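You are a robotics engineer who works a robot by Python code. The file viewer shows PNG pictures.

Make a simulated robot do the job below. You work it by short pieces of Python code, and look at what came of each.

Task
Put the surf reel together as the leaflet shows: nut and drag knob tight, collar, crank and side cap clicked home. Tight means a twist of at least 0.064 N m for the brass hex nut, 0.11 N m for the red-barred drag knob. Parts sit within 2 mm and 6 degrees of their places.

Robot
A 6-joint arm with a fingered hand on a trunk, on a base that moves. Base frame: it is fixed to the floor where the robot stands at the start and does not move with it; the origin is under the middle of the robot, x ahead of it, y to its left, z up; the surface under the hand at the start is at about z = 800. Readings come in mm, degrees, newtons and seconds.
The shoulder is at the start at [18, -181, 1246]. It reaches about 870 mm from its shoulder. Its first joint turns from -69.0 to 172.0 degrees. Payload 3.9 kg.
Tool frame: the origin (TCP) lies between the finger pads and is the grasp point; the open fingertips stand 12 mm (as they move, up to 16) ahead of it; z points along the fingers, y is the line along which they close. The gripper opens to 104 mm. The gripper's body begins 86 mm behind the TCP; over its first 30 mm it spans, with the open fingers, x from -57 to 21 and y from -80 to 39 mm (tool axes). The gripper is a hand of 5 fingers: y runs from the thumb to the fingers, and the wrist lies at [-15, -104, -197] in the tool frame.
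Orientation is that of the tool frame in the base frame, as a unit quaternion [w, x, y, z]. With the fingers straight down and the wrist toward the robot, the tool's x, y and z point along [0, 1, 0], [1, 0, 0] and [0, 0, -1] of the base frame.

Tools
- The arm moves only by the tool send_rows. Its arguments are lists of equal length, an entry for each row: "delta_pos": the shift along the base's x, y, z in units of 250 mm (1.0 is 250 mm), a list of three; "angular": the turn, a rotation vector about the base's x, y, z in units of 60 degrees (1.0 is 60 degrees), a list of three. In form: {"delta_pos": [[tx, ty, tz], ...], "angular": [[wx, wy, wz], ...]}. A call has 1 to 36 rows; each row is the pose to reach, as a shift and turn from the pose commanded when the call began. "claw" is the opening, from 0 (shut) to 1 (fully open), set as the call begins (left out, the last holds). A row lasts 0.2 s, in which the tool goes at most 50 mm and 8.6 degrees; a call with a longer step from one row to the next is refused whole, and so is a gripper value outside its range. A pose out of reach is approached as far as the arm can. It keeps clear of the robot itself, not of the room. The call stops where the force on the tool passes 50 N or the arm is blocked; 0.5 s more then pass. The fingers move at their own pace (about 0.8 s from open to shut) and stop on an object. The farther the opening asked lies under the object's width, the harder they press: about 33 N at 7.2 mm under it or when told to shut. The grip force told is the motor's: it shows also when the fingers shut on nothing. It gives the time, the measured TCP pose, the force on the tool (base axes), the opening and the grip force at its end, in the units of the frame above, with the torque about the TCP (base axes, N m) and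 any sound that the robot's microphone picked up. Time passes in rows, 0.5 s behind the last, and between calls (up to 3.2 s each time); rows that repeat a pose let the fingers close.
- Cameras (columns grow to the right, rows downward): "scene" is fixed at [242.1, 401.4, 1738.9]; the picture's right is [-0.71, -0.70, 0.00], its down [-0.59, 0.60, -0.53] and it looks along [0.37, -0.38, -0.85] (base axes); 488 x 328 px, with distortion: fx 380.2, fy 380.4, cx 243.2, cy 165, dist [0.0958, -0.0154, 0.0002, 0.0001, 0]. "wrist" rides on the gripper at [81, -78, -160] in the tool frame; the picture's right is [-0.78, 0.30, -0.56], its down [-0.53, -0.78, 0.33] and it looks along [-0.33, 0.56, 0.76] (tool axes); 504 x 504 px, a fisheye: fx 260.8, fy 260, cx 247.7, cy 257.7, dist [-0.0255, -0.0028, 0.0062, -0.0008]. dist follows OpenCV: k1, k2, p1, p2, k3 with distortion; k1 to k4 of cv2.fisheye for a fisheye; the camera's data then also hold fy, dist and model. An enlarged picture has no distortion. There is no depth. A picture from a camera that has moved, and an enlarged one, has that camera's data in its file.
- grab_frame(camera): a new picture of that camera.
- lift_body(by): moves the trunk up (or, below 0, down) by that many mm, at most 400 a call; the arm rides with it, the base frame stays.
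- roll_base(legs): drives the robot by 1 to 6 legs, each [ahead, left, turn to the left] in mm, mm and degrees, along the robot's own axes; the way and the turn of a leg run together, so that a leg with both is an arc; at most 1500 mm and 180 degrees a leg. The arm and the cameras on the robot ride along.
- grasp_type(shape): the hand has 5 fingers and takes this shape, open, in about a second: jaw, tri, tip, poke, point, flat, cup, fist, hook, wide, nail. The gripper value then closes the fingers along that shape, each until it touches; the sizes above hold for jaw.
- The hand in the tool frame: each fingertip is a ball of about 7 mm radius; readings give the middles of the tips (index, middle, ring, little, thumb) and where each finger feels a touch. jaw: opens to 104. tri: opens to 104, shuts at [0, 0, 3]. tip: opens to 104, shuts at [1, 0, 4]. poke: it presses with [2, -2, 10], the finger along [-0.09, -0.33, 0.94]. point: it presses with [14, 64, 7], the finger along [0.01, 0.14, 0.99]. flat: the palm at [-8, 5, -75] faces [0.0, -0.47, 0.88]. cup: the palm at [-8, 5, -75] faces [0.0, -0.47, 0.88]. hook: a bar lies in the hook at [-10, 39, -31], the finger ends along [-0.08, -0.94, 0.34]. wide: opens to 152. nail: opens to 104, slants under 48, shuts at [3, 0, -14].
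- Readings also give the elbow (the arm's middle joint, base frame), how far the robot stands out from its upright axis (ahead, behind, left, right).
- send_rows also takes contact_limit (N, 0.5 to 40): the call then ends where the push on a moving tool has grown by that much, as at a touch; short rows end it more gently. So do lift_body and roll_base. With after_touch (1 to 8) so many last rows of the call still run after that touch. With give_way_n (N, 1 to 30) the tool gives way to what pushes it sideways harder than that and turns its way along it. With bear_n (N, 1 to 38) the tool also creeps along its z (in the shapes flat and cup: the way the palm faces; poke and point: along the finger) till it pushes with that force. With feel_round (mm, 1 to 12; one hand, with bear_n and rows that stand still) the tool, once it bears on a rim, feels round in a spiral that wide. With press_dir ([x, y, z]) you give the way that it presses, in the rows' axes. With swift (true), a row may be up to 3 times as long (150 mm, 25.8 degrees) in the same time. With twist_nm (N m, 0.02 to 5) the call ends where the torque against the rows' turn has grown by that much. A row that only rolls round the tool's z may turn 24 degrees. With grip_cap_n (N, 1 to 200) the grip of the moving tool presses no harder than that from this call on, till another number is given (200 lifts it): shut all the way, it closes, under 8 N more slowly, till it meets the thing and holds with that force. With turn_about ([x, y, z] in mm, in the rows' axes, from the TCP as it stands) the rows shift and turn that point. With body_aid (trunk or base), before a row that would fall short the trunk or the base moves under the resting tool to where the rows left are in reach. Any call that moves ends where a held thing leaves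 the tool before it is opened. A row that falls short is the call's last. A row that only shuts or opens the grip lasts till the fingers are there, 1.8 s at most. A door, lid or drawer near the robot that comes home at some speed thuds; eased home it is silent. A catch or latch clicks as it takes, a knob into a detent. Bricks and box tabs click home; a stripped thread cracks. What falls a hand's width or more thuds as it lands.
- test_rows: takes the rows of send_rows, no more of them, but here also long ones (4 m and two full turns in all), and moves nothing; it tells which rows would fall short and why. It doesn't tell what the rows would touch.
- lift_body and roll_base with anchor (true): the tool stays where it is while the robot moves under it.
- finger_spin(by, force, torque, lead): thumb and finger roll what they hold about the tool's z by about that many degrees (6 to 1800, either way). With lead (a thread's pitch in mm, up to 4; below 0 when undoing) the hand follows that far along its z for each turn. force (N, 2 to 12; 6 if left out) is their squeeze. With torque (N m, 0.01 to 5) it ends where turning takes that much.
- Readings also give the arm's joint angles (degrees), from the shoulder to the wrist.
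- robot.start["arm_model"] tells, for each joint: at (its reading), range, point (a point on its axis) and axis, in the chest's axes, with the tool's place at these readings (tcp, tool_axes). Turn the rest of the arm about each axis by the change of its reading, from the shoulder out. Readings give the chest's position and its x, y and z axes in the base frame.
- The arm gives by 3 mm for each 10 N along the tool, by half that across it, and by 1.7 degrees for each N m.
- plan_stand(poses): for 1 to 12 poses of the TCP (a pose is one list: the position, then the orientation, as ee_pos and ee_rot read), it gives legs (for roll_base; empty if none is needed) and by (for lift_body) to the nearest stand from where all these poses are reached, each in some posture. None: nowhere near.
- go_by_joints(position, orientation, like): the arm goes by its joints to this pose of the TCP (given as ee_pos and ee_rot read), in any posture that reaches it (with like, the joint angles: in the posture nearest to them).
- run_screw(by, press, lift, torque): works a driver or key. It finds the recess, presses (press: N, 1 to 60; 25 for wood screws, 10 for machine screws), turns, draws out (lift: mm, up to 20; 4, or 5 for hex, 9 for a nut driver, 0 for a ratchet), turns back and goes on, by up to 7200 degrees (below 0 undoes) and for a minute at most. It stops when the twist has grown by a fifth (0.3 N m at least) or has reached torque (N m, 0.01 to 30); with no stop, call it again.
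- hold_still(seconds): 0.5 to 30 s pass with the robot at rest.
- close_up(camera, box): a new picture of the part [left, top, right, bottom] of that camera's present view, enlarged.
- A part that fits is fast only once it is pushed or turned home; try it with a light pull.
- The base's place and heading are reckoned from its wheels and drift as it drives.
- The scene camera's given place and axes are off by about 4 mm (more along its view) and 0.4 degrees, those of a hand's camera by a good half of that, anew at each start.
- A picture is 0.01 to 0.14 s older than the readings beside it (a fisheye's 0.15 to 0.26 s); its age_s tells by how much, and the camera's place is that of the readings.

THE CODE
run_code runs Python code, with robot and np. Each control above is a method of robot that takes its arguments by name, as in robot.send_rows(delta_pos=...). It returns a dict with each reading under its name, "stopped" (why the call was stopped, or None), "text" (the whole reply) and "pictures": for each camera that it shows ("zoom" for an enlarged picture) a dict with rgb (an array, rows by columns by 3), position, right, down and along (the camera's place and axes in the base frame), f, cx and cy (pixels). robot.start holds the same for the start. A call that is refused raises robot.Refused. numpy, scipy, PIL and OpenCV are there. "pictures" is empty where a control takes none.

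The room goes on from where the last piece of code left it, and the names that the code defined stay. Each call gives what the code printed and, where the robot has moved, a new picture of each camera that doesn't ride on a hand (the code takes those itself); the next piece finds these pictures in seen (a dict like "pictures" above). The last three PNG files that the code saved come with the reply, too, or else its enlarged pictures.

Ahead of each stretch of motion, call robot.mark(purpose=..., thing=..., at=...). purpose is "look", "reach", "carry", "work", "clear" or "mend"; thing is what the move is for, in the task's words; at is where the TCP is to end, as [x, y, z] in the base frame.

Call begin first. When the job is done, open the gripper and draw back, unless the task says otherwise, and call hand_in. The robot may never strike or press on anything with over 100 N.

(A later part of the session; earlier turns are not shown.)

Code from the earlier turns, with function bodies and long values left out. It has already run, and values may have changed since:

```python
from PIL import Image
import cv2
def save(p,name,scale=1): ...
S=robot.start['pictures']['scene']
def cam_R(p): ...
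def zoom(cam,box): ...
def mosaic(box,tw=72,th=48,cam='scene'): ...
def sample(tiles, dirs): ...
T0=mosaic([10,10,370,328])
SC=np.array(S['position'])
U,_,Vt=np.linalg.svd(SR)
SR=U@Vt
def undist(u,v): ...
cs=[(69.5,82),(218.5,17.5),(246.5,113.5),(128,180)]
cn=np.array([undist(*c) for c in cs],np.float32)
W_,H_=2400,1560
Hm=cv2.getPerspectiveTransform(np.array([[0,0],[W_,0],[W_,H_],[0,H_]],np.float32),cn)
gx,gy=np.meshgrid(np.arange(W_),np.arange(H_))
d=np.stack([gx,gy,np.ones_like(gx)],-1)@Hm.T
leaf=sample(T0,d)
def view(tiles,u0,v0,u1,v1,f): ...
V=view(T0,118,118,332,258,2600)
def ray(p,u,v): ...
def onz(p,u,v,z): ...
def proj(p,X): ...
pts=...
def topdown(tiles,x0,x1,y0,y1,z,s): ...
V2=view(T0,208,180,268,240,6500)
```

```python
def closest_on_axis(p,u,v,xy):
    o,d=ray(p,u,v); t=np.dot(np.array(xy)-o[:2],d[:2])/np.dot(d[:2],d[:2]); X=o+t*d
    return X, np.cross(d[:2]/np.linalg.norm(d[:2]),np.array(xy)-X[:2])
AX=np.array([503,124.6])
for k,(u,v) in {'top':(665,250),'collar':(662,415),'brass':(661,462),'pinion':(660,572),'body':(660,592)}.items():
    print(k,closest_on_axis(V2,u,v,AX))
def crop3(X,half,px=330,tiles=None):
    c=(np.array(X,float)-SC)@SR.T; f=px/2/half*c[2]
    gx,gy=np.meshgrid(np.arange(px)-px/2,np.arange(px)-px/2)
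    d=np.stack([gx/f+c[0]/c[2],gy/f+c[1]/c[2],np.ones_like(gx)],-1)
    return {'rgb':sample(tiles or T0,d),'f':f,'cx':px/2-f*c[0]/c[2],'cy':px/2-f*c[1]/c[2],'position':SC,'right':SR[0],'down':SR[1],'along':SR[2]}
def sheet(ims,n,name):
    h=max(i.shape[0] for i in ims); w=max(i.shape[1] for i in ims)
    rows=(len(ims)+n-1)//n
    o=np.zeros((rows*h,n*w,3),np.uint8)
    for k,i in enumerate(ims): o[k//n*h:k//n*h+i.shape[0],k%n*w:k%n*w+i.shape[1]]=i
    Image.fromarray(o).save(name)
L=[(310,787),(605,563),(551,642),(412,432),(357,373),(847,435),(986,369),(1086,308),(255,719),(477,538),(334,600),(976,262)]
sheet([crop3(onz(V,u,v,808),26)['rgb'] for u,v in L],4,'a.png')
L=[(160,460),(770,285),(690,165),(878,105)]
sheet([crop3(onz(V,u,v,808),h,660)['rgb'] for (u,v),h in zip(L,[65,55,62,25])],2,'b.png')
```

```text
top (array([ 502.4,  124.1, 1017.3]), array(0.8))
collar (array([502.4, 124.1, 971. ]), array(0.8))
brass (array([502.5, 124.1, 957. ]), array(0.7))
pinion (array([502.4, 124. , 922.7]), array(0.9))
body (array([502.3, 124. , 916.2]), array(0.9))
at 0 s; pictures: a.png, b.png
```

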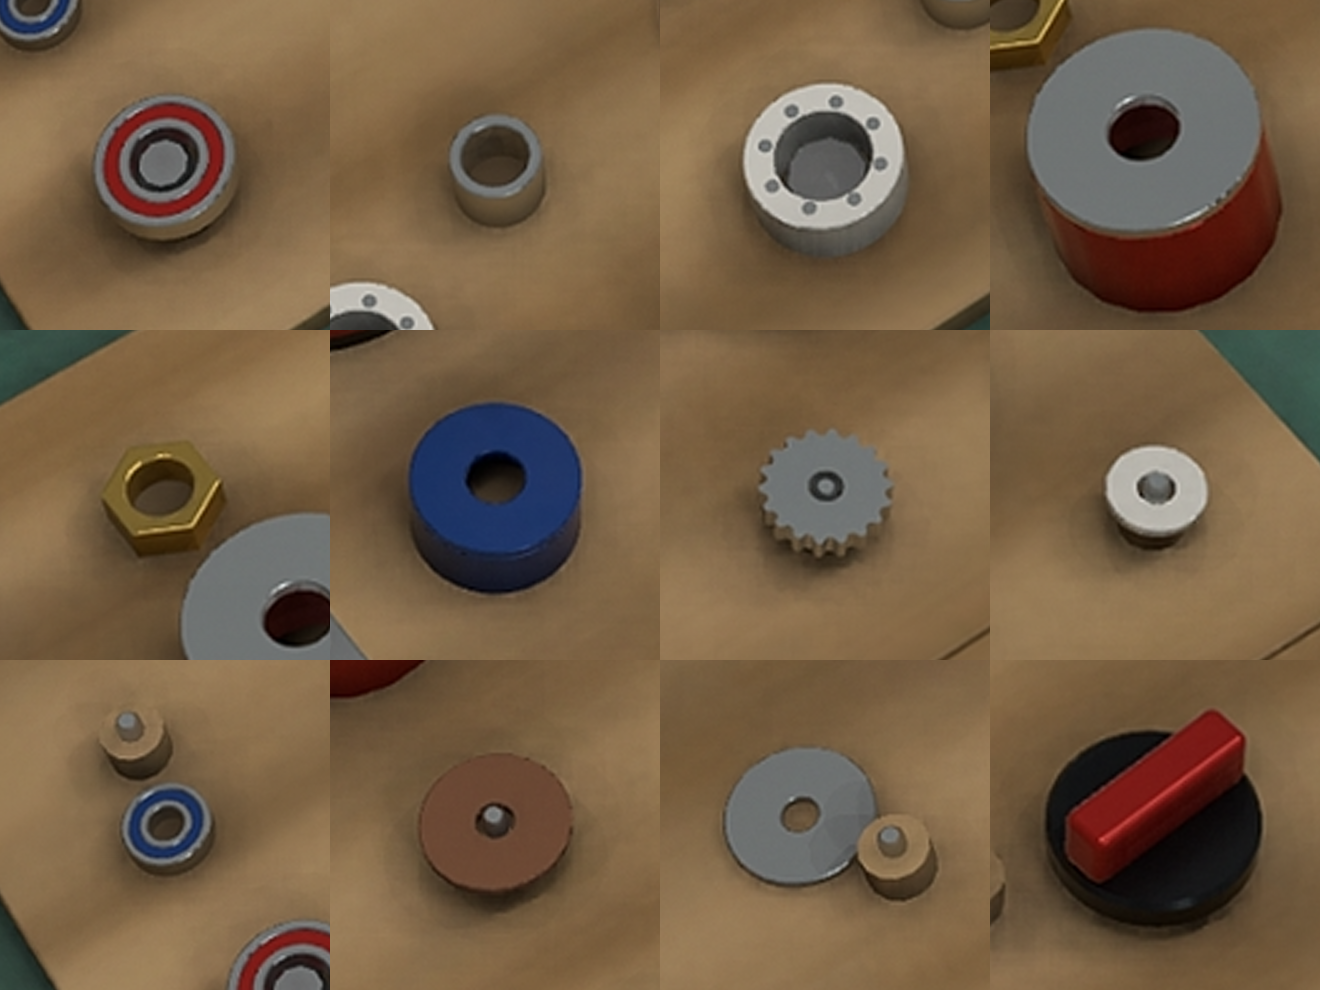

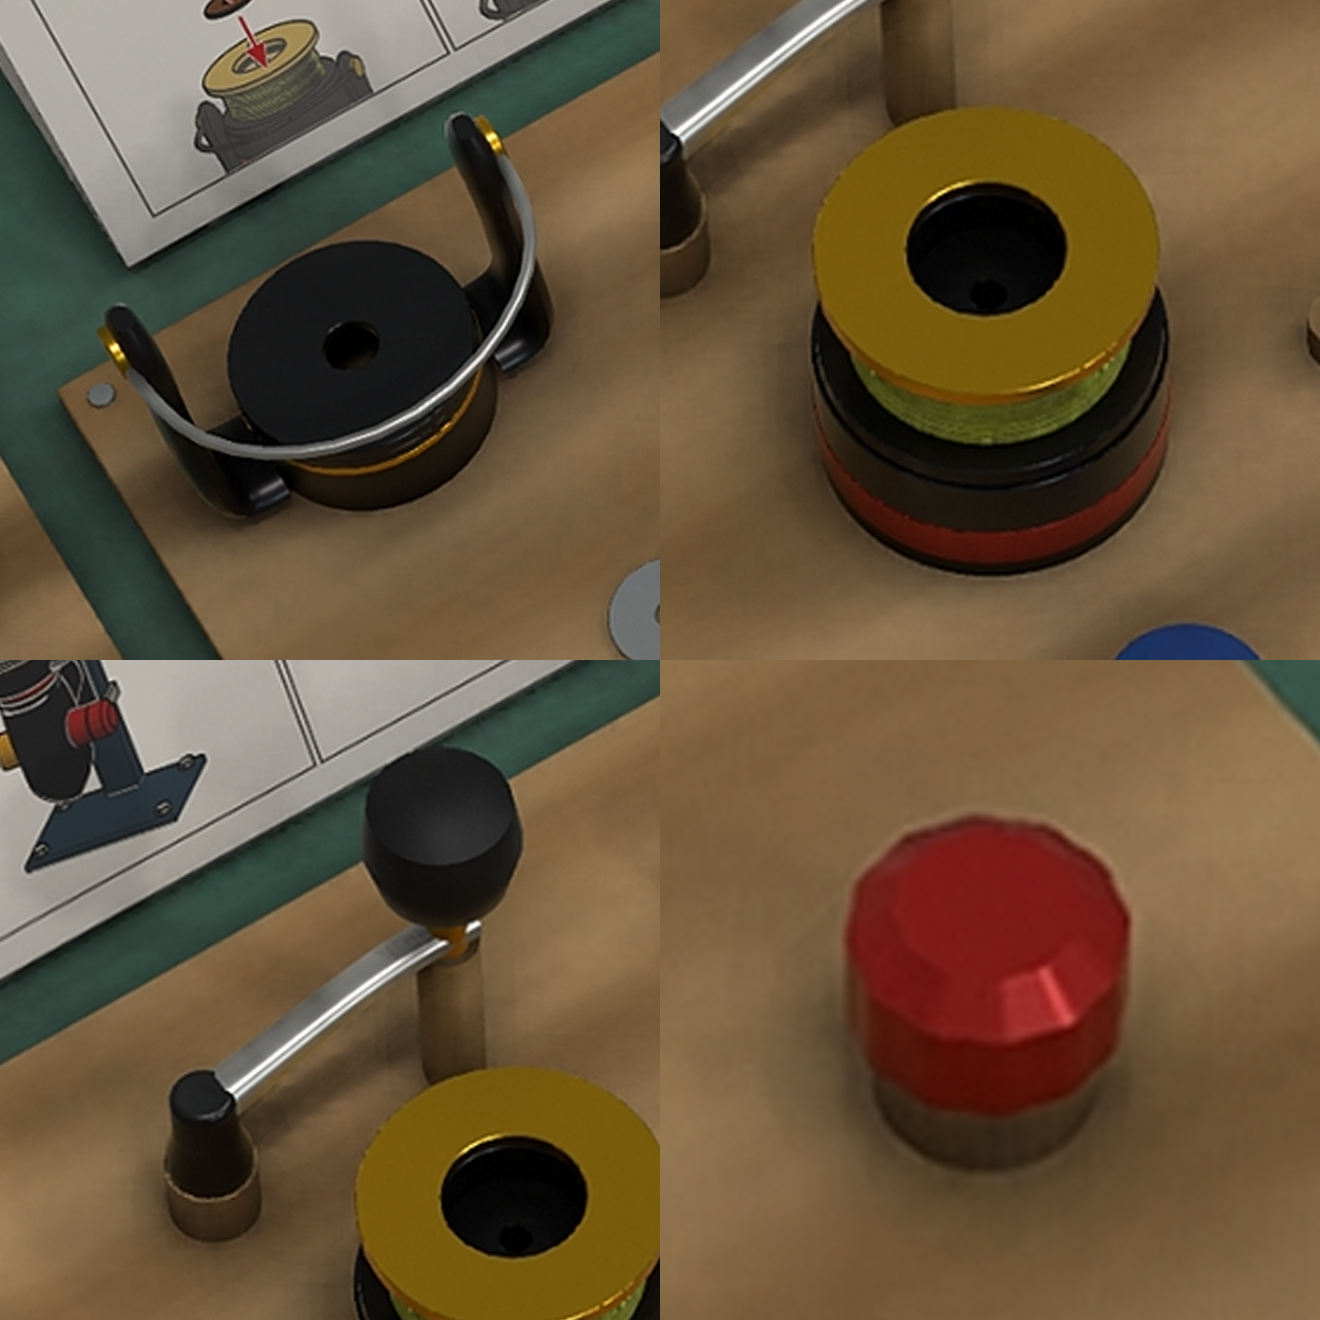

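```python
from scipy.spatial.transform import Rotation as Ro
from scipy.optimize import least_squares
AM=robot.start['arm_model']
JI=[0,1,3,4,5,6]
Jp=np.array(AM['point'])[JI]; Ja=np.array(AM['axis'])[JI]; Ja/=np.linalg.norm(Ja,axis=1)[:,None]
Jq=np.array(AM['at'])[JI]; Jr=np.array(AM['range'])[JI]
def rotm(a,t):
    K=np.array([[0,-a[2],a[1]],[a[2],0,-a[0]],[-a[1],a[0],0]]); return np.eye(3)+np.sin(t)*K+(1-np.cos(t))*K@K
def fk(q,full=False):
    R=np.eye(3); t=np.zeros(3); P=[];A=[]
    for i in range(6):
        P.append(R@Jp[i]+t); A.append(R@Ja[i])
        Ri=rotm(Ja[i],np.radians(q[i]-Jq[i])); t=t+R@(Jp[i]-Ri@Jp[i]); R=R@Ri
    p=R@np.array(AM['tcp'])+t; Rt=R@np.array(AM['tool_axes']).T
    return (p,Rt,np.array(P),np.array(A)) if full else (p,Rt)
def ik(p,R,q0=None,it=60):
    q=np.array(Jq if q0 is None else q0,float)
    for _ in range(it):
        pc,Rc,P,A=fk(q,True)
        e=np.r_[p-pc,200*cv2.Rodrigues(R@Rc.T)[0].ravel()]
        if np.linalg.norm(e)<0.2: break
        J=np.vstack([np.cross(A,pc-P).T,200*A.T])
        dq=np.degrees(np.linalg.solve(J.T@J+100*np.eye(6),J.T@e))
        m=np.abs(dq).max()
        if m>20: dq*=20/m
        q=np.clip(q+dq,Jr[:,0],Jr[:,1])
    return q,np.linalg.norm(e)
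Rz=lambda a: rotm([0,0,1],np.radians(a)); Rx=lambda a: rotm([1,0,0],np.radians(a)); Ry=lambda a: rotm([0,1,0],np.radians(a))
RD=np.array([[0,1,0],[1,0,0],[0,0,-1.]]).T
def down(yaw): return Rz(yaw)@RD
def quat(R):
    x,y,z,w=Ro.from_matrix(R).as_quat(); return [float(w),float(x),float(y),float(z)]
def qmat(q): return Ro.from_quat([q[1],q[2],q[3],q[0]]).as_matrix()
CH0=np.array(robot.start['chest position']); CA0=np.array(robot.start['chest axes']).T
B0=np.array(robot.start['robot x, y, heading'])
def chest_for(b,dz=0):
    Rr=Rz(b[2]-B0[2]); return np.array([b[0],b[1],dz])+Rr@(CH0-np.array([B0[0],B0[1],0])), Rr@CA0
def ikw(p,R,ch,q0=None):
    return ik(ch[1].T@(np.array(p,float)-ch[0]),ch[1].T@R,q0)
print(ikw(robot.start['ee_pos'],qmat(robot.start['ee_rot']),(CH0,CA0)))
BY=-10.1; RB=Rz(BY)
def margin(q): return np.minimum(q-Jr[:,0],Jr[:,1]-q)
tests={'reel_hi':([503,124,1050],down(30)),'reel_hi0':([503,124,1050],down(-10)),'reel_lo':([503,124,925],down(30)),'reel_80':([503,124,1020],down(80)),'bearing':([648,276,820],down(30)),'rotor':([785,235,830],down(-10)),'rotor80':([785,235,830],down(80)),'nut':([780,144,812],down(10)),'br2':([497,-35,810],down(10)),'white':([580,-90,820],down(0)),'cap':([712,-100,830],down(-10)),
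'capin':([495,80,885],RB@Rx(70)@RD),'crankin':([512,180,885],RB@Rx(-60)@RD),'crankin2':([512,180,885],RB@Rx(-90)@RD)}
for b,dz in [((0,0,0),0),((60,200,0),0),((60,250,0),0),((60,250,0),80),((80,330,0),60),((60,150,30),60),((90,400,-20),60)]:
    ch=chest_for(b,dz); print(b,dz)
    for k,(p,R) in tests.items():
        q,e=ikw(p,R,ch); print('   ',k,q,round(e,1),round(margin(q).min()))
```

```text
(array([  46.4,   25.3,   94.1,   25.7, -101.4,    1.9]), np.float64(0.08365972383556403))
(0, 0, 0) 0
    reel_hi [ 40.6 -23.  107.9 -80.2 -99.  -40.9] 499.4 0
    reel_hi0 [  29.4  -23.    94.6 -115.1  -79.3    5. ] 516.5 0
    reel_lo [ 23.8 -23.  103.9 -53.5 -87.7 -39.7] 409.7 0
    reel_80 [  43.9  -23.    90.1    0.8 -115.   -55.9] 184.5 0
    bearing [ 63.2 -23.    2.  -32.2 -33.8  19.4] 261.7 0
    rotor [ 92.2 -23.    2.  -69.7 -30.2 100.6] 507.4 0
    rotor80 [ 75.2 -22.3   2.   15.6 -46.9 -50.7] 209.6 0
    nut [ 66.5 -22.8   2.  -28.2 -30.9  29.7] 133.8 0
    br2 [ 10.4 -23.   96.6 -23.9 -68.3 -14.6] 88.9 0
    white [ 24.4 -19.8  80.8 -20.7 -67.    3.1] 0.0 3
    cap [ 55.7 -13.5  27.5 -25.3 -48.5  29.4] 0.1 9
    capin [  0.8 -23.  105.8  33.2 -56.1  15.9] 29.3 0
    crankin [  61.   -23.     2.   -85.  -103.4   61.8] 362.5 0
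    crankin2 [  80.6  -23.     2.   -81.2 -115.    80.1] 501.1 0
(60, 200, 0) 0
    reel_hi [  34.4  -23.   125.4  -17.8 -115.   -36.1] 93.0 0
    reel_hi0 [ 33.4 -23.  123.4 -70.9 -96.4 -23.2] 276.5 0
    reel_lo [  15.   -23.   121.5  -10.4 -102.2  -37. ] 52.3 0
    reel_80 [  36.5   -8.4  119.4   43.5 -115.   -39.4] 106.9 0
    bearing [ 31.8 -23.   66.  -15.1 -63.8 -19.9] 103.3 0
    rotor [ 58.2 -23.   16.9 -40.4 -42.9  47.4] 48.9 0
    rotor80 [ 70.8 -12.4  11.8  28.5 -62.9 -72.9] 86.6 10
    nut [ 68.2 -13.6   2.  -10.8 -31.6   7.9] 8.7 0
    br2 [ -0.2   6.4 116.1  11.5 -77.2  -6.8] 0.0 28
    white [ 13.7  11.4  99.4  10.9 -74.1   1.6] 0.0 34
    cap [ 39.    6.1  62.2   0.3 -62.8   7.6] 0.0 29
    capin [-11.3  19.1 119.1  66.6 -43.8  29.8] 0.1 25
    crankin [   7.9  -23.    69.8 -118.   -72.9   19.3] 211.0 0
    crankin2 [  21.4  -23.    35.1 -126.4  -95.2   25. ] 131.4 0
(60, 250, 0) 0
    reel_hi [  34.4  -17.   129.5    0.8 -115.   -24.6] 73.8 0
    reel_hi0 [  31.9  -23.   124.4  -47.  -107.9  -16.1] 114.5 0
    reel_lo [  15.   -15.5  124.5    3.2 -105.6  -29.4] 0.0 8
    reel_80 [  35.2    5.1  120.1   58.7 -115.   -34.4] 77.9 0
    bearing [ 30.7 -23.   70.9  -9.1 -67.1 -23.3] 38.0 0
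    rotor [ 71.3 -19.    2.  -39.2 -33.8  53. ] 16.4 0
    rotor80 [ 58.6 -10.2  35.4  27.4 -70.1 -73.8] 65.3 13
    nut [ 65.   -9.5   9.9  -4.  -36.2  -0.8] 1.5 8
    br2 [ -1.8  19.1 114.9  21.5 -72.9  -1.8] 0.0 29
    white [ 13.6  20.1  96.9  19.4 -71.3   2.2] 0.0 43
    cap [ 40.8  11.5  58.4   6.5 -61.    4.1] 0.0 35
    capin [-12.5  32.4 116.2  80.5 -36.4  26.8] 0.0 28
    crankin [   6.4  -23.    75.8 -112.9  -68.7   15.6] 172.9 0
    crankin2 [  15.4  -23.    47.5 -127.1  -87.1   21.8] 96.3 0
(60, 250, 0) 80
    reel_hi [  21.   -16.6  127.1    1.7 -113.8  -28.2] 0.0 1
    reel_hi0 [ 18.4 -23.  123.3 -41.  -94.9 -12.7] 110.7 0
    reel_lo [  6.9 -12.9 117.4   6.2 -90.7 -31. ] 0.0 10
    reel_80 [  25.8    1.8  115.6   46.9 -115.   -48.9] 38.0 0
    bearing [ 30.9 -22.6  56.2  -6.2 -52.6 -22.8] 0.0 0
    rotor [ 71.  -16.8   2.  -62.2 -21.9  77.3] 236.9 0
    rotor80 [ 52.4  -9.9  35.1  26.5 -63.  -76.5] 89.5 13
    nut [ 59.8  -8.8   6.7  -5.1 -26.8  -0.2] 39.4 5
    br2 [ -2.7  14.6 102.   19.7 -60.4  -8.3] 0.0 38
    white [ 12.7  16.5  84.1  17.7 -58.3  -2.3] 0.0 40
    cap [ 43.6  10.1  38.7   6.1 -44.    2.5] 0.1 33
    capin [ -9.4  26.1 101.1  91.4 -38.9   6.1] 0.0 43
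    crankin [   9.3  -23.    59.4 -108.3  -71.9   30.3] 125.5 0
    crankin2 [  37.   -23.     2.  -112.2 -101.5   49.2] 67.0 0
(80, 330, 0) 60
    reel_hi [  17.5   14.7  135.6   34.5 -112.    -5.5] 0.1 3
    reel_hi0 [  19.6  -14.8  131.8  -21.2 -110.5   -5. ] 0.0 4
    reel_lo [  3.3   9.9 125.   26.  -91.1 -18.7] 0.1 19
    reel_80 [  22.9   25.6  119.5   71.3 -112.9  -41.2] 0.0 2
    bearing [ 24.5 -16.   74.4   2.1 -64.5 -28.8] 0.0 7
    rotor [ 63.6 -12.5   2.  -37.1 -28.2  46.9] 6.2 0
    rotor80 [ 53.6  -3.9  36.2  31.8 -69.7 -81.3] 64.2 19
    nut [ 56.9  -2.3  17.1   6.3 -35.5 -12.6] 8.7 15
    br2 [ -8.   32.6 103.7  34.3 -54.8  -3.6] 0.1 40
    white [ 10.2  29.6  84.8  31.4 -56.9  -3.4] 0.0 53
    cap [ 43.2  18.6  41.2  17.4 -47.4  -5.7] 0.1 39
    capin [-13.2  44.1  97.9 118.6 -35.6  -6.2] 0.0 45
    crankin [   1.8  -23.    77.2 -102.4  -63.6   19.8] 78.9 0
    crankin2 [  10.2  -23.    49.5 -122.4  -81.9   28.5] 15.8 0
(60, 150, 30) 60
    reel_hi [   9.2   10.3  144.    10.1 -115.     9.3] 11.8 0
    reel_hi0 [  15.4  -19.   135.   -43.4 -108.5    9.8] 0.0 4
    reel_lo [ -8.7   6.7 134.3   4.7 -86.6   4.4] 0.0 10
    reel_80 [ -3.   60.1 138.2  70.2 -71.6  -7.4] 0.1 6
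    bearing [ 21.2  -6.   78.3  -6.3 -60.8   1. ] 0.1 17
    rotor [ 48.6  -0.3  28.9 -30.5 -49.9  54.4] 0.1 23
    rotor80 [ 55.5  12.3  29.1  40.7 -66.6 -70.1] 34.7 27
    nut [ 34.7  10.8  52.7  -1.2 -50.2  17.2] 0.0 34
    br2 [-36.9  36.7 118.5  -0.2 -48.2  51.1] 0.0 25
    white [-30.3  49.2 108.    8.3 -47.5  62.7] 0.0 36
    cap [  1.9  39.3  83.7  14.5 -56.4  44.3] 0.1 59
    capin [-39.2  28.3 111.7  14.9   5.6  85.1] 0.7 27
    crankin [ 16.3 -23.   63.7 -88.5 -94.4  31.8] 6.6 0
    crankin2 [  30.3  -19.    24.1  -96.2 -109.5   36.7] 0.2 4
(90, 400, -20) 60
    reel_hi [  30.7   -7.3  117.4   23.3 -115.   -31.9] 17.5 0
    reel_hi0 [  26.4  -23.   118.5  -19.3 -105.   -18.8] 19.1 0
    reel_lo [ 18.2  -6.3 108.5  21.6 -99.  -41.4] 0.0 16
    reel_80 [  39.1    0.4   98.6   51.5 -115.   -64.1] 80.0 0
    bearing [ 32.5 -23.   58.1   2.6 -62.6 -42.9] 32.1 0
    rotor [ 61.6 -22.6   2.  -30.5 -28.   28.9] 57.4 0
    rotor80 [ 71.6 -14.6   2.1  27.3 -63.  -88.5] 132.2 0
    nut [ 55.7 -13.8  22.    2.1 -39.9 -19.8] 65.8 9
    br2 [ 18.1  13.8  83.3  33.5 -68.4 -34.1] 0.1 37
    white [ 38.   11.   54.3  27.4 -58.4 -31.8] 0.0 34
    cap [ 58.    3.5  22.   10.9 -40.9 -17.2] 55.2 20
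    capin [ 14.   23.4  78.7  94.8 -67.5  -3.5] 0.0 46
    crankin [  -1.3  -23.    76.1 -111.7  -46.3   15.7] 131.9 0
    crankin2 [   7.5  -23.    49.1 -137.4  -68.    32.1] 57.3 0
at 0 s; pictures: none, as the robot has not moved
```

```python
import itertools,time
tests={'reel_hi':([503,124,1060],down(30)),'reel_hi0':([503,124,1060],down(-10)),'reel_lo':([503,124,925],down(30)),'reel_80':([503,124,1060],down(80)),'bearing':([648,276,820],down(30)),'rotor':([785,235,830],down(-10)),'rotor80':([785,235,870],down(80)),'nut':([780,144,812],down(20)),'br2':([497,-35,810],down(10)),'white':([580,-90,820],down(10)),'cap':([712,-100,830],down(-10)),
'capin':([495,80,885],RB@Rx(70)@RD),'crankin':([520,230,945],RB@Rx(-90)@RD)}
res=[];t0=time.time()
for xp,yp,h,dz in itertools.product([60,100,140],[150,220,290,360,430],[0,15,30,45],[0,50,100]):
    b=RB@np.array([xp,yp,0]); ch=chest_for((b[0],b[1],h),dz); ms=[]
    for k,(p,R) in tests.items():
        q,e=ikw(p,R,ch,[20,10,100,0,-80,0]); ms.append(margin(q).min() if e<1 else -e/10)
    res.append((xp,yp,h,dz,np.array(ms)))
print(time.time()-t0, list(tests))
for r in sorted(res,key=lambda r:-r[4][:-1].min())[:10]: print(r[:4],r[4])
print()
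for r in sorted(res,key=lambda r:-r[4].min())[:8]: print(r[:4],r[4])
save(zoom('scene',[290,200,488,328]),'a.png',2)
save(zoom('scene',[325,0,425,67]),'b.png',2)
```

```text
12.493622303009033 ['reel_hi', 'reel_hi0', 'reel_lo', 'reel_80', 'bearing', 'rotor', 'rotor80', 'nut', 'br2', 'white', 'cap', 'capin', 'crankin']
(60, 360, 0, 50) [-1.  -2.3 10.2 11.5  6.3  9.1 -2.8 23.8 33.7 52.  46.  24.2 -8.9]
(60, 430, 0, 100) [-3.9 -0.2 18.1 20.8 17.3 16.3 -4.1 25.1 48.2 64.5 27.9 19.8 -1.8]
(60, 430, 0, 50) [-4.1 -2.9 11.7 19.3 16.6 15.6 -2.5 31.1 40.1 61.  48.   7.5 -4.3]
(100, 360, 0, 100) [-4.4 -1.  10.4  8.   5.2  8.1 -1.5 23.1 37.  52.6 45.9 22.7 -8.1]
(60, 360, 0, 100) [ 1.6  4.9 16.8 12.5  8.1 10.5 -4.4 23.2 42.4 57.3 43.9 32.5 -6.5]
(60, 150, 30, 100) [-1.1 -4.6 12.9  1.2 14.2 20.8 -1.6 33.  30.3 35.8 57.4 -0.3 -5.6]
(60, 150, 30, 50) [-4.3 -4.8  6.3 -1.  13.2 20.3 27.  34.1 20.6 26.9 52.  -0.1 -2.6]
(60, 290, 15, 100) [-5.6  0.1 10.4  5.9 13.8 17.5 -1.6 31.6 31.8 45.6 55.2 -3.4 -3.6]
(100, 430, 0, 100) [-6.4 -6.1 12.2 -0.2 15.5 14.6 -0.8 30.7 37.9 61.  52.6 10.1 -3.5]
(60, 430, 0, 0) [-3.2 -4.9 -0.8 19.3 15.8 14.9 -1.  31.7 22.5 53.1 55.  -6.6 -6.6]

(60, 430, 0, 100) [-3.9 -0.2 18.1 20.8 17.3 16.3 -4.1 25.1 48.2 64.5 27.9 19.8 -1.8]
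(60, 430, 0, 50) [-4.1 -2.9 11.7 19.3 16.6 15.6 -2.5 31.1 40.1 61.  48.   7.5 -4.3]
(60, 150, 30, 50) [-4.3 -4.8  6.3 -1.  13.2 20.3 27.  34.1 20.6 26.9 52.  -0.1 -2.6]
(60, 290, 15, 100) [-5.6  0.1 10.4  5.9 13.8 17.5 -1.6 31.6 31.8 45.6 55.2 -3.4 -3.6]
(60, 150, 30, 100) [-1.1 -4.6 12.9  1.2 14.2 20.8 -1.6 33.  30.3 35.8 57.4 -0.3 -5.6]
(100, 430, 0, 100) [-6.4 -6.1 12.2 -0.2 15.5 14.6 -0.8 30.7 37.9 61.  52.6 10.1 -3.5]
(60, 360, 0, 100) [ 1.6  4.9 16.8 12.5  8.1 10.5 -4.4 23.2 42.4 57.3 43.9 32.5 -6.5]
(60, 430, 0, 0) [-3.2 -4.9 -0.8 19.3 15.8 14.9 -1.  31.7 22.5 53.1 55.  -6.6 -6.6]
at 0 s; pictures: a.png, b.png
```

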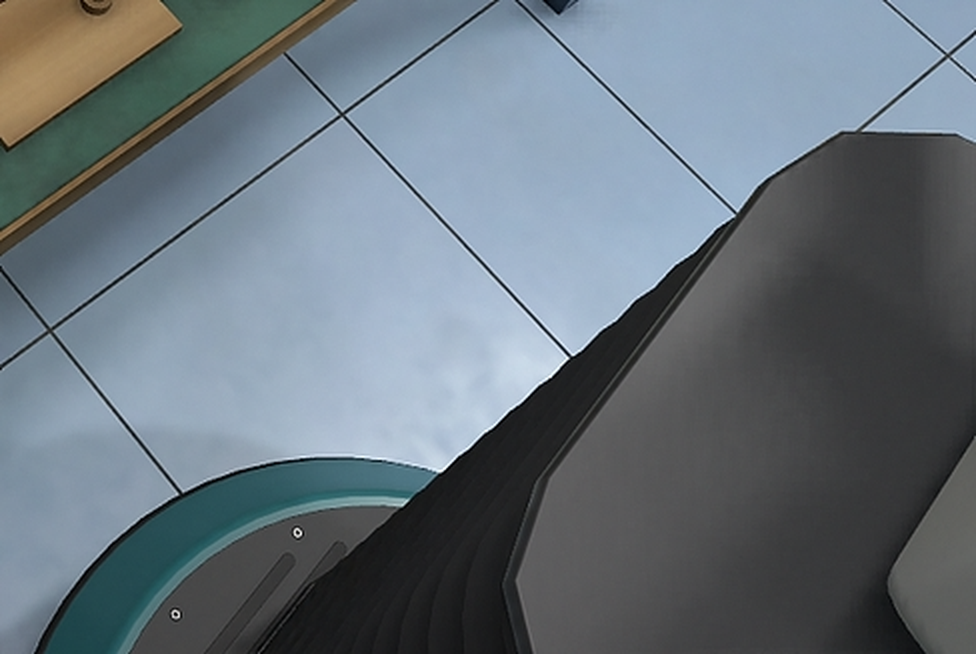

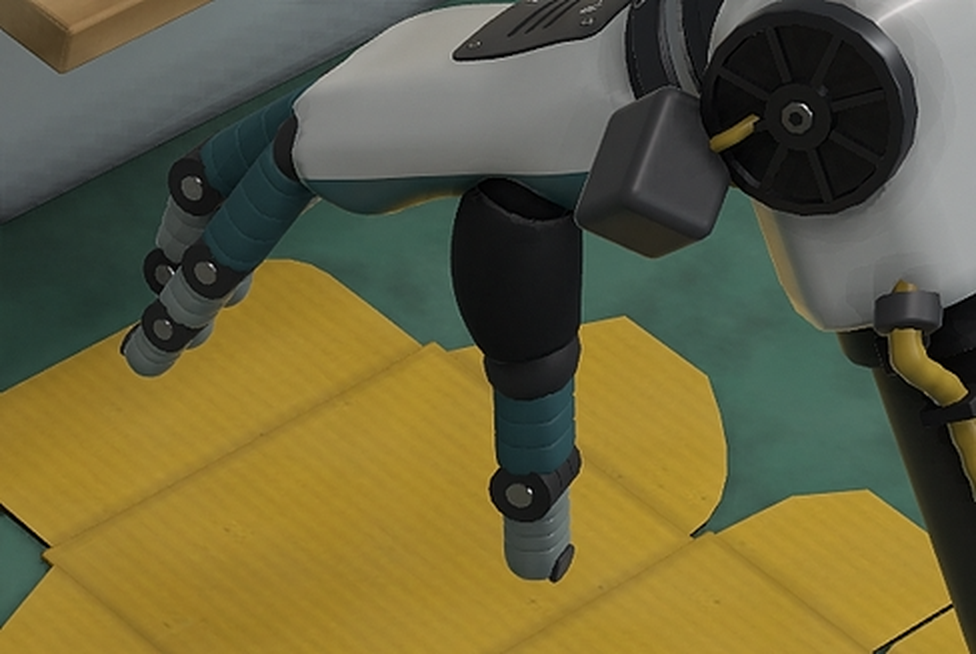

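```python
def best(p,Rs,ch):
    ms=[]
    for R in Rs:
        q,e=ikw(p,R,ch,[20,10,100,0,-80,0]); ms.append(margin(q).min() if e<1 else -e/10)
    return max(ms)
tests={'reel_hi':([503,124,1070],[down(a) for a in (10,30,50)]),'reel_hi0':([503,124,1050],[down(-10)]),'reel_lo':([503,124,935],[down(30)]),'bearing':([648,276,820],[down(a) for a in (10,30)]),'rotor':([785,235,830],[down(-10)]),'nut':([780,144,812],[down(20)]),'br2':([497,-35,810],[down(0)]),'cap':([712,-100,830],[down(-10)]),
'capin':([495,80,885],[RB@Rx(70)@RD]),'crankin':([520,230,945],[RB@Rx(-90)@RD,RB@Rz(30)@Rx(-70)@RD])}
res=[];t0=time.time()
for xp,yp,h,dz in itertools.product([0,30,60,90],[100,170,240,310,380,450],[-10,0,10,20,30,45],[70,105]):
    b=RB@np.array([xp,yp,0]); ch=chest_for((b[0],b[1],h),dz)
    res.append((xp,yp,h,dz,np.array([best(p,Rs,ch) for p,Rs in tests.values()])))
print(time.time()-t0, list(tests))
for r in sorted(res,key=lambda r:-r[4][:-1].min())[:14]: print(r[:4],r[4])
print()
for r in sorted(res,key=lambda r:-r[4].min())[:8]: print(r[:4],r[4])
P=[list(p)+quat(Rs[len(Rs)//2]) for p,Rs in tests.values()]
print(robot.plan_stand(poses=P[:-1])['text'])
print(robot.plan_stand(poses=P)['text'])
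```

```text
32.102705001831055 ['reel_hi', 'reel_hi0', 'reel_lo', 'bearing', 'rotor', 'nut', 'br2', 'cap', 'capin', 'crankin']
(60, 380, 0, 105) [ 6.4  4.3 16.  10.7 12.2 19.8 44.1 40.6 28.4 -5. ]
(30, 310, 10, 70) [ 2.9  2.7 11.4 13.  15.9 29.3 35.  51.2  7.4 -4.5]
(90, 450, -10, 70) [ 9.3  1.  14.2  8.   7.6 22.8 43.3 36.  34.1 -5.8]
(30, 100, 45, 105) [ 0.9  5.5 12.8 28.1  2.4 45.3 26.  50.6 21.7  2.6]
(60, 380, 0, 70) [ 4.6  0.7 11.4  9.7 11.3 25.8 37.7 47.1 22.6 -6.7]
(30, 310, 10, 105) [ 4.8  7.2 16.1 13.7 -0.1 -0.3 41.5 49.2 17.5 -2.8]
(90, 450, -10, 105) [10.9  3.5 18.7  9.2  8.6 -0.1 49.8 -0.4 37.8 -3.4]
(90, 380, 0, 105) [ 0.7 -0.5 11.2  8.8 10.6 25.3 40.1 47.1 21.3 -6.2]
(60, 100, 45, 105) [-0.6  7.2 10.  25.1 31.2 44.3 23.9 44.4 19.3 -0.9]
(60, 310, 10, 105) [-0.8  2.7 11.4 11.5 14.8 28.5 37.8 50.6  8.9 -4.7]
(30, 170, 30, 105) [ 2.5  7.9 13.7 18.8 -0.3 35.9 33.8 58.8 -0.8 -3.3]
(30, 380, 0, 70) [10.8  2.6 16.8 11.6 12.9 -0.9 42.3 33.8 31.3 -5.3]
(60, 170, 30, 105) [-0.4 -1.2 10.2 16.  22.1 34.9 30.  59.6 -0.9 -0.3]
(90, 380, -10, 105) [ 3.5 -1.2 17.3  0.1  3.1 11.9 43.6 35.8 48.9 -8.2]

(30, 100, 45, 105) [ 0.9  5.5 12.8 28.1  2.4 45.3 26.  50.6 21.7  2.6]
(60, 100, 45, 105) [-0.6  7.2 10.  25.1 31.2 44.3 23.9 44.4 19.3 -0.9]
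(60, 170, 30, 105) [-0.4 -1.2 10.2 16.  22.1 34.9 30.  59.6 -0.9 -0.3]
(60, 170, 30, 70) [-1.2 -1.5  5.2 15.4 21.8 35.8 24.8 55.4 22.9 -1.4]
(0, 240, 20, 70) [ 3.7  3.7 13.5 17.7 -0.6 24.  34.3 55.4 -1.6  0. ]
(30, 450, 0, 70) [-0.5  3.3 19.1 21.  18.8 -1.2 48.8 -1.8 19.9 -0.5]
(30, 170, 30, 70) [-2.1  6.1  8.8 18.5 23.8 36.8 27.7 61.3 26.5  1.1]
(30, 240, 20, 105) [ 0.9  7.5 13.7 15.8  4.8 32.3 37.3 54.2 -2.3 -0.9]
legs: None
by: None
legs: None
by: None
at 0 s; pictures: scene
```

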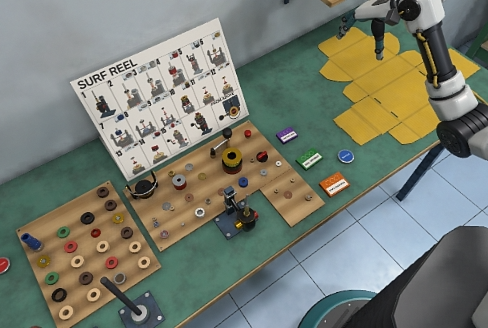

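```python
names=list(tests)
def ps(L):
    r=robot.plan_stand(poses=[[float(x) for x in p] for p in L]); return r['legs'],r['by']
for k,p in zip(names,P): print(k,ps([p]))
print('all but hi',ps(P[2:-2]))
print('all but hi0',ps([P[0]]+P[2:-2]))
print('all but rotor',ps(P[:4]+P[5:-2]))
print('all-2',ps(P[:-2]))
print('rotor',ps([P[1],P[4]]))
```

```text
reel_hi ([[0.0, 225.0, 0.0]], 0.0)
reel_hi0 ([[-75.0, 75.0, 0.0], [0.0, 0.0, 15.0]], 0.0)
reel_lo ([[0.0, 225.0, 0.0]], 0.0)
bearing ([[0.0, 0.0, 30.0]], -300.0)
rotor ([[225.0, 300.0, 0.0]], 0.0)
nut ([[150.0, 225.0, 0.0]], -100.0)
br2 ([[-75.0, 150.0, 0.0]], 0.0)
cap ([], -300.0)
capin ([[0.0, 0.0, 15.0]], 0.0)
crankin ([[0.0, 0.0, 60.0]], -100.0)
all but hi ([[75.0, 150.0, 0.0], [0.0, 0.0, 30.0]], 0.0)
all but hi0 ([[75.0, 150.0, 0.0], [0.0, 0.0, 30.0]], 0.0)
all but rotor (None, None)
all-2 (None, None)
rotor ([[150.0, 375.0, 0.0]], -100.0)
at 0 s; pictures: scene
```

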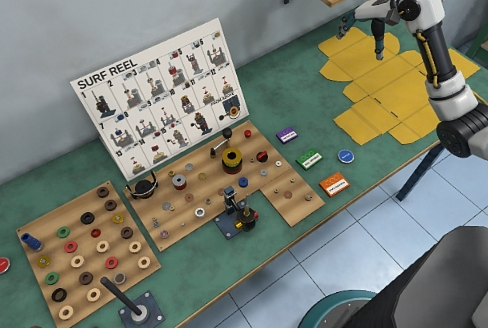

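```python
for xp,yp,h,dz in [(35,170,30,100),(30,130,38,100),(20,150,35,100),(35,240,20,100)]:
    b=RB@np.array([xp,yp,0]); ch=chest_for((b[0],b[1],h),dz); print(b,h,dz)
    for k,p,R in [('y%d'%a,[503,124,1065],down(a)) for a in (-10,10,30,50,80)]+[('lo y%d'%a,[503,124,1030],down(a)) for a in (-10,10,30,50,80,110)]+[('rotor',[785,235,830],down(-10)),('rotor80',[785,235,865],down(80)),('bear',[648,276,820],down(30)),('crank',[520,230,945],RB@Rx(-90)@RD),('capin',[495,80,885],RB@Rx(70)@RD)]:
        q,e=ikw(p,R,ch,[20,10,100,0,-80,0]); print('   ',k,q,round(e,1),round(margin(q).min()))
```

```text
[ 64.3 161.2   0. ] 30 100
    y-10 [   9.5  -16.8  136.   -39.6 -105.3   13.2] 0.0 6
    y10 [   7.    -5.6  142.1  -17.6 -110.3    6.8] 0.1 2
    y30 [   1.3   15.9  144.    13.3 -107.7   13.7] 18.0 0
    y50 [ -9.8  53.4 144.   42.4 -78.7  24.7] 22.0 0
    y80 [-14.6  83.9 139.5  74.3 -47.1  -1.1] 0.8 4
    lo y-10 [  3.4 -16.3 133.8 -37.1 -98.4  17.6] 0.0 7
    lo y10 [   0.6   -5.3  139.6  -16.3 -101.8    9.2] 0.0 4
    lo y30 [ -4.   13.7 143.5  10.3 -99.7  10.9] 0.0 1
    lo y50 [-10.4  40.6 143.5  36.4 -82.3  14.3] 0.1 0
    lo y80 [-10.1  62.4 137.1  68.  -64.5  -9.7] 0.1 7
    lo y110 [  4.9  51.1 126.9  86.1 -88.7 -43.5] 0.1 17
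    rotor [ 51.9   0.8  13.5 -36.1 -39.2  62.8] 0.1 12
    rotor80 [ 53.4  13.1  31.9  41.8 -67.4 -70.2] 30.3 30
    bear [ 19.5  -4.7  73.4  -5.2 -54.1   1.3] 0.1 18
    crank [  42.5  -21.6    5.3  -90.  -113.5   44.4] 0.2 1
    capin [-39.4  34.4 113.7  73.3   4.8  32.1] 6.9 27
[ 52.3 122.7   0. ] 38 100
    y-10 [   9.5  -10.4  135.4  -38.7 -109.2   22.3] 0.0 6
    y10 [   5.8    0.4  142.   -17.1 -111.4   16.5] 0.0 2
    y30 [  -2.5   24.4  144.    14.2 -104.6   26. ] 22.8 0
    y50 [-15.8  63.5 144.   37.9 -72.3  38.4] 20.5 0
    y80 [ -7.7  70.  139.6  71.7 -63.4   0.7] 31.6 4
    lo y-10 [   3.5  -10.2  133.1  -36.5 -102.3   27. ] 0.0 11
    lo y10 [  -0.5    0.2  139.4  -16.5 -102.8   19.1] 0.0 5
    lo y30 [ -7.   20.5 143.8   9.8 -97.4  22.1] 0.1 0
    lo y50 [-19.7  56.6 143.9  33.  -69.7  32.7] 0.1 0
    lo y80 [-16.3  71.3 137.8  66.9 -54.4  -0.8] 23.4 6
    lo y110 [ -4.4  67.5 128.1  91.1 -69.2 -39.6] 0.1 16
    rotor [ 56.    5.8   3.9 -37.9 -36.2  70.5] 0.3 2
    rotor80 [ 51.9  18.6  32.4  45.  -65.7 -67.4] 29.4 30
    bear [ 19.8   0.3  72.2  -5.3 -53.6   9.4] 0.0 23
    crank [  54.7  -18.4    2.   -76.5 -113.3   54.8] 79.8 0
    capin [-41.8  35.5 113.7  83.7  12.9  24.9] 0.2 24
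[ 46.  144.2   0. ] 35 100
    y-10 [   9.9   -8.1  135.2  -34.9 -109.6   21.8] 0.0 5
    y10 [   5.8    3.8  141.7  -12.1 -111.3   17.7] 0.0 2
    y30 [  -3.2   30.1  144.    19.6 -100.9   28.4] 17.5 0
    y50 [-14.5  64.7 144.   41.9 -70.   34.8] 9.6 0
    y80 [ -6.3  70.5 136.9  74.3 -63.3  -3.3] 21.8 7
    lo y-10 [   4.    -8.   133.   -33.1 -102.6   26.1] 0.0 11
    lo y10 [  -0.3    3.4  139.   -12.1 -102.7   19.6] 0.0 5
    lo y30 [ -7.1  24.9 142.9  14.4 -95.   23.2] 0.2 1
    lo y50 [-19.   59.3 142.3  36.4 -66.8  30.5] 0.2 2
    lo y80 [-23.5  86.8 135.5  68.4 -38.2   2.3] 6.5 9
    lo y110 [  0.1  62.  125.6  90.7 -76.9 -43. ] 0.1 18
    rotor [ 57.5   5.    2.  -39.2 -33.3  70. ] 4.5 0
    rotor80 [ 52.9  17.2  31.7  44.1 -66.7 -69.2] 37.6 30
    bear [ 20.7  -0.1  71.3  -3.6 -53.4   5.9] 0.0 23
    crank [  51.3  -18.5    2.   -81.  -112.7   51.4] 51.6 0
    capin [-38.7  28.9 107.2  38.8   9.6  63.7] 0.2 27
[ 76.5 230.1   0. ] 20 100
    y-10 [   9.   -14.4  138.3  -31.6 -106.7    7.2] 0.0 6
    y10 [   6.    -0.1  143.8   -6.3 -111.3    5.5] 0.1 0
    y30 [  -0.8   26.4  144.    26.6 -101.4   15.6] 20.5 0
    y50 [ -9.   58.8 144.   51.4 -72.4  17. ] 6.4 0
    y80 [ -1.3  64.2 136.2  80.5 -70.7 -18.1] 0.0 8
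    lo y-10 [  2.7 -13.9 136.1 -29.3 -99.1  11. ] 0.0 8
    lo y10 [  -0.2   -0.1  141.1   -6.  -102.4    6.4] 0.0 3
    lo y30 [ -5.1  21.8 143.6  21.7 -95.8  10. ] 0.1 0
    lo y50 [ -9.5  45.9 141.8  45.8 -77.8   7.5] 0.1 2
    lo y80 [ -3.2  55.4 133.9  74.4 -75.  -22.6] 0.1 10
    lo y110 [  10.6   43.6  123.5   86.5 -100.9  -51.2] 0.1 14
    rotor [ 48.5  -3.3  21.  -33.4 -39.7  52.2] 0.1 19
    rotor80 [ 53.3   8.5  33.7  39.5 -70.8 -74.3] 34.0 31
    bear [ 18.2  -7.7  76.1  -1.3 -56.1 -10.2] 0.1 15
    crank [  24.3  -23.    33.5 -108.  -104.1   30.3] 14.9 0
    capin [-36.5  40.4 113.6  80.1  -2.9  28.1] 21.8 30
at 0 s; pictures: none, as the robot has not moved
```

```python
SEEDS=[[20,10,100,0,-80,0],[0,50,130,50,-70,0],[50,0,30,-20,-45,30]]
def mg(p,R,ch):
    m=-99
    for s in SEEDS:
        q,e=ikw(p,R,ch,s)
        if e<1: return margin(q).min()
        m=max(m,-e/10)
    return m
TT=[('hi%d'%a,[503,124,1065],down(a)) for a in (-10,20,50,80)]+[('lo%d'%a,[503,124,1032],down(a)) for a in (-10,20,50,80)]+[('rotor',[785,235,830],down(-10)),('rotor80',[785,235,865],down(80)),('nut',[780,144,812],down(20)),('st1',[760,95,812],down(20)),('bear',[648,276,820],down(20)),('bear50',[648,276,820],down(50))]
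print([t[0] for t in TT])
for xp,yp,h in [(35,170,30),(10,170,30),(-15,170,30),(10,240,20),(35,310,10),(10,310,15),(60,380,0),(35,380,5)]:
  for dz in (-50,0,50,100):
    b=RB@np.array([xp,yp,0]); ch=chest_for((b[0],b[1],h),dz)
    print((xp,yp,h,dz),np.round([mg(p,R,ch) for k,p,R in TT]).astype(int))
```

```text
['hi-10', 'hi20', 'hi50', 'hi80', 'lo-10', 'lo20', 'lo50', 'lo80', 'rotor', 'rotor80', 'nut', 'st1', 'bear', 'bear50']
(35, 170, 30, -50) [-10 -22  -4   0  -7 -15  -5  -1  23  31  40  43  14  23]
(35, 170, 30, 0) [ -5 -12  -5  -1  -2  -7  -4  -1  23  26  39  45  15  23]
(35, 170, 30, 50) [ 0 -4 -5 -1  6 -1 -3  0 23 -1 37 43 15 23]
(35, 170, 30, 100) [ 6  0 -2  4  7  2  0  7 12 -3 36 41 16 23]
(10, 170, 30, -50) [-11 -15  -1   8  -8 -12  -2   0  25  -1  40  45  17  26]
(10, 170, 30, 0) [-6 -9 -2  0 -3 -5 -1  0 25 -2 39 45 17 25]
(10, 170, 30, 50) [-1 -3 -1  0  4  1  0  8 20 -3 38 43 18 25]
(10, 170, 30, 100) [ 7  2  1  9 13  5  4 12 -5 -5 25 41 18 25]
(-15, 170, 30, -50) [-11 -12   3  14  -8  -9   0  13  26  -3  41  47  20  28]
(-15, 170, 30, 0) [-7 -7  0 12 -4 -3  0 12 21 -4 40 45 20 27]
(-15, 170, 30, 50) [-2 -1  3 13  3  4  5 14 -1 -5 30 43 20 27]
(-15, 170, 30, 100) [ 6  6  6 14 12  8  9 17 -3 -7 -2 28 21 27]
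(10, 240, 20, -50) [-12  -9   1  12  -9  -7   0  11  20  -2  35  42  12  21]
(10, 240, 20, 0) [-7 -5  0 11 -4 -2  1 11 20 -2 35 40 13 21]
(10, 240, 20, 50) [-2 -1  1 11  3  1  3 12 21 -4 34 39 14 22]
(10, 240, 20, 100) [ 7  2  4 13 11  5  7 15 -1 -6  0 37 15 22]
(35, 310, 10, -50) [-15  -3   2  13 -11  -3   1  12  14  -1  30  37   7  16]
(35, 310, 10, 0) [-9 -3  1 12 -5 -3  1 12 15 -2 30 36  8 17]
(35, 310, 10, 50) [-3 -2  1 12  2 -1  3 13 15 -3 29 35  9 17]
(35, 310, 10, 100) [ 5  0  4 14  7  3  6 16 16 -4 24 34 11 18]
(10, 310, 15, -50) [-18  -3  -2  16 -14  -3  -2  15  21  -1  37  44  16  25]
(10, 310, 15, 0) [-11  -3  -2  15  -6  -3  -2  15  21  -3  36  42  16  25]
(10, 310, 15, 50) [-4 -2 -3 15  0 -1 -3 16 21 -3 35 41 17 24]
(10, 310, 15, 100) [ 4  0 -2 16  7  3  0 18  0 -5  0 32 17 24]
(60, 380, 0, -50) [-20  -3   5   9 -15  -3   4  13   9   0  26  33   2  12]
(60, 380, 0, 0) [-12  -3   4  14  -7  -3   4  15  10  -1  26  32   4  13]
(60, 380, 0, 50) [-4 -2  4 15  0 -1  5 16 11 -3 26 31  6 14]
(60, 380, 0, 100) [ 3  0  6 17  5  3  9 18 12 -4 25 31  8 15]
(35, 380, 5, -50) [-18  -1  -1  19 -13  -2  -1  18  16  -1  32  39  11  20]
(35, 380, 5, 0) [-10  -2  -1  18  -5  -1  -1  18  16  -2  32  38  12  21]
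(35, 380, 5, 50) [-3 -1 -1 18  2  0 -1 19 17 -3 31 37 13 21]
(35, 380, 5, 100) [ 3  1  0 19  5  4 11 21 17 -5  0 27 14 21]
at 0 s; pictures: none, as the robot has not moved
```

```python
import json,pickle
LAST={}
def st(r,show=True):
    global LAST
    LAST=r
    if show:
        R=qmat(r['ee_rot'])
        print('t',r['time'],'p',np.array(r['ee_pos']),'z',np.round(R[:,2],3).tolist(),'yaw',round(float(np.degrees(np.arctan2(R[1,1],R[0,1]))),1),'F',r['force'],'T',r['torque'],'w',r['gripper_width'],'gf',r['grasp_force'],'STOP:' if r['stopped'] else '',r['stopped'] or '')
        known=('time','ee_pos','ee_rot','force','torque','gripper_width','grasp_force','shape','fingertips','joint angles','elbow','trunk travel','robot x','stands out','chest ')
        for l in r['text'].split('\n'):
            if l.strip() and not l.startswith(known): print('   >',l)
    return r
robot.mark(purpose='reach',thing='the stand in front of the reel and its parts',at=[728,135,1165])
r=st(robot.lift_body(by=100))
th=np.radians(28.7); d=Rz(-0.3)[:2,:2]@np.array([36.5+7.5,176.3-0.4])
Vm=np.array([[np.sin(th)/th,-(1-np.cos(th))/th],[(1-np.cos(th))/th,np.sin(th)/th]])
leg=np.linalg.solve(Vm,d); print(leg)
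r=st(robot.roll_base(legs=[[float(leg[0]),float(leg[1]),28.7]]))
print(r['text'])
z=robot.grab_frame(camera='wrist')['pictures']['wrist']; save(z,'a.png',2)
```

```text
t 1.8 p [ 578.1 -370.1 1163.1] z [-0.006, 0.003, -1.0] yaw 0.0 F [0.1, 0.3, 0.1] T [0.01, -0.01, -0.01] w 103.5 gf 0.1  
[ 88.  160.7]
t 4.3 p [ 728.3  127.7 1165. ] z [-0.003, 0.002, -1.0] yaw 28.5 F [1.1, 0.7, -0.7] T [0.0, 0.0, 0.01] w 103.6 gf 0.1  
time: 4.3
ee_pos: [728.3, 127.7, 1165.0]
ee_rot: [-0.002, 0.511, 0.859, 0.0]
force: [1.1, 0.7, -0.7]
torque: [0.0, 0.0, 0.01]
gripper_width: 103.6
grasp_force: 0.1
shape: jaw
fingertips: [[6.5, 58.0, 2.7], [-11.3, 58.5, 3.2], [-28.6, 58.2, -0.2], [-42.7, 57.2, -19.4], [0.5, -59.0, 2.2]]
joint angles: [45.6, 23.7, 0.0, 92.8, 23.9, -101.1, 1.1]
elbow: [411.9, 19.8, 1157.3]
trunk travel left (down, up): [-451.0, 7.0]
robot x, y, heading: [45.6, 178.0, 28.6]
stands out: [653.0, 298.0, 284.0, 433.0]
chest position: [20.8, 161.6, 1347.8]
chest axes: [[0.8787, 0.4774, -0.002], [-0.4773, 0.8787, 0.0025], [0.0029, -0.0013, 1.0]]
at 4 s; pictures: scene, a.png
```

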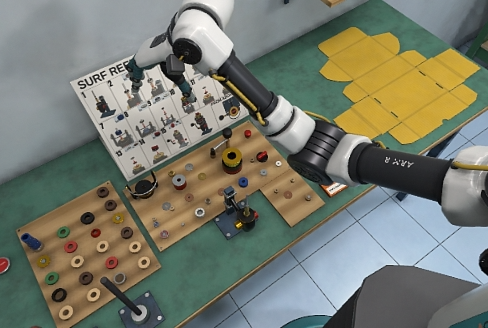

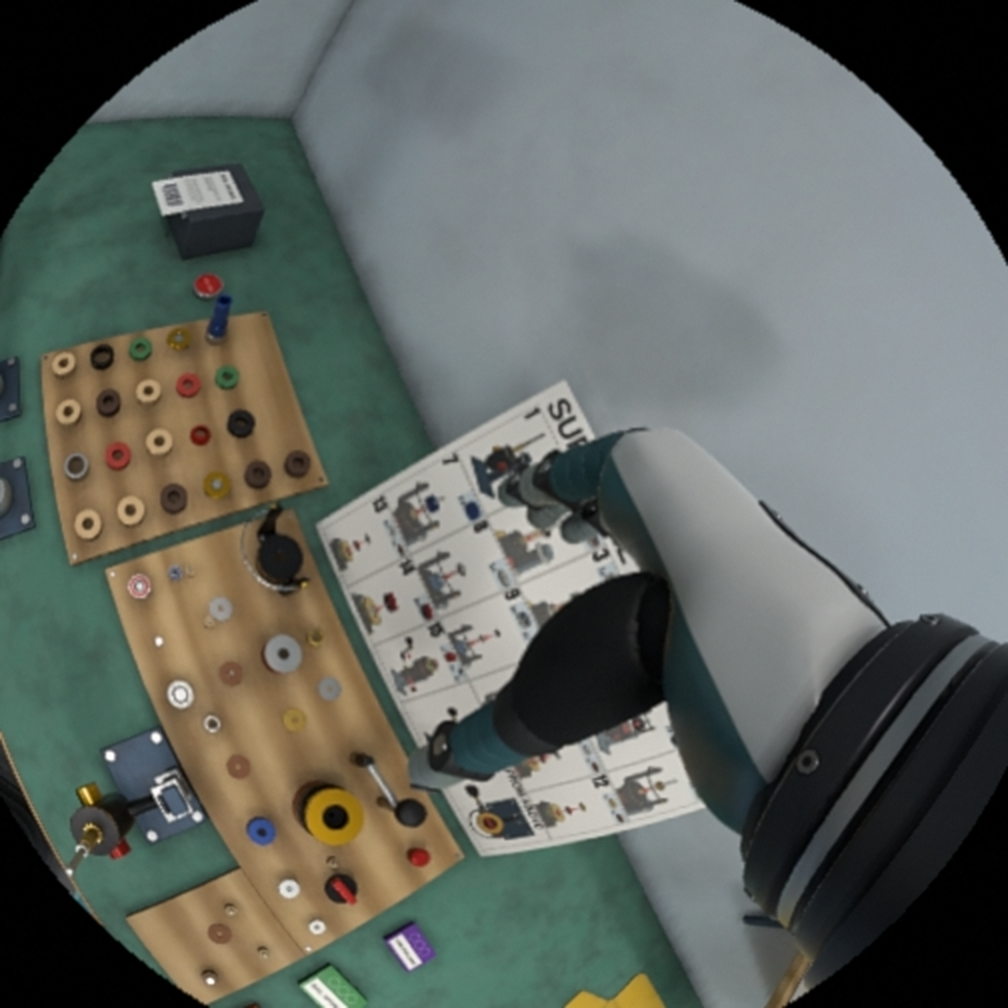

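```python
CAL={'dt':np.zeros(3),'dr':np.zeros(3),'st':np.zeros(3),'sr':np.zeros(3)}
def orth(R):
    U,_,Vt=np.linalg.svd(R); return U@Vt
def pose(r=None):
    r=r or LAST; return np.array(r['ee_pos'],float),qmat(r['ee_rot'])
def corr(z,cal=None):
    cal=cal or CAL; o=dict(z); R=orth(cam_R(z))
    if z.get('tool') is not None:
        Rt=z['tool'][1]; D=Rt@Ro.from_rotvec(cal['dr']).as_matrix()@Rt.T; o['position']=np.array(z['position'])+Rt@cal['dt']
    else:
        D=Ro.from_rotvec(cal['sr']).as_matrix(); o['position']=np.array(z['position'])+cal['st']
    R=R@D.T; o['right'],o['down'],o['along']=R
    return o
def wframe():
    z=dict(robot.grab_frame(camera='wrist')['pictures']['wrist']); z['tool']=pose(); return z
def wz(fr,X,half,minpx=42):
    c=corr(fr); u,v=proj(c,X)[0]; dist=np.linalg.norm(np.array(X)-c['position'])
    h=max(minpx,260*half/dist)
    l=float(np.clip(u-h,0,504-2*h)); t=float(np.clip(v-h,0,504-2*h))
    z=dict(zoom('wrist',[l,t,l+2*h,t+2*h])); z['tool']=fr['tool']; return z
fr0=wframe()
z=wz(fr0,[650,274,818],20); print({k:v for k,v in z.items() if k!='rgb'},z['rgb'].shape); print({k:v for k,v in fr0.items() if k!='rgb'})
z2=wz(fr0,[503,124,970],20); z3=wz(fr0,[785,235,830],20); z4=wz(fr0,[720,0,850],20)
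sheet([i['rgb'] for i in (z,z2,z3,z4)],2,'a.png')
```

```text
{'position': array([ 621.8,  160.9, 1326.4]), 'right': array([ 0.6, -0.5,  0.6]), 'down': array([-0.4, -0.8, -0.3]), 'along': array([ 0.6, -0. , -0.8]), 'f': 818.5, 'cx': 960.6, 'cy': 104.5, 'age_s': 0.235, 'tool': (array([ 728.3,  127.7, 1165. ]), array([[-0.5,  0.9, -0. ],
       [ 0.9,  0.5,  0. ],
       [ 0. , -0. , -1. ]]))} (504, 504, 3)
{'position': array([ 621.8,  160.9, 1326.4]), 'right': array([ 0.6, -0.5,  0.6]), 'down': array([-0.4, -0.8, -0.3]), 'along': array([ 0.6, -0. , -0.8]), 'f': 260.8, 'cx': 247.7, 'cy': 257.7, 'fy': 260.0, 'dist': array([-0., -0.,  0., -0.]), 'model': 'fisheye', 'age_s': 0.235, 'tool': (array([ 728.3,  127.7, 1165. ]), array([[-0.5,  0.9, -0. ],
       [ 0.9,  0.5,  0. ],
       [ 0. , -0. , -1. ]]))}
at 4 s; pictures: a.png
```

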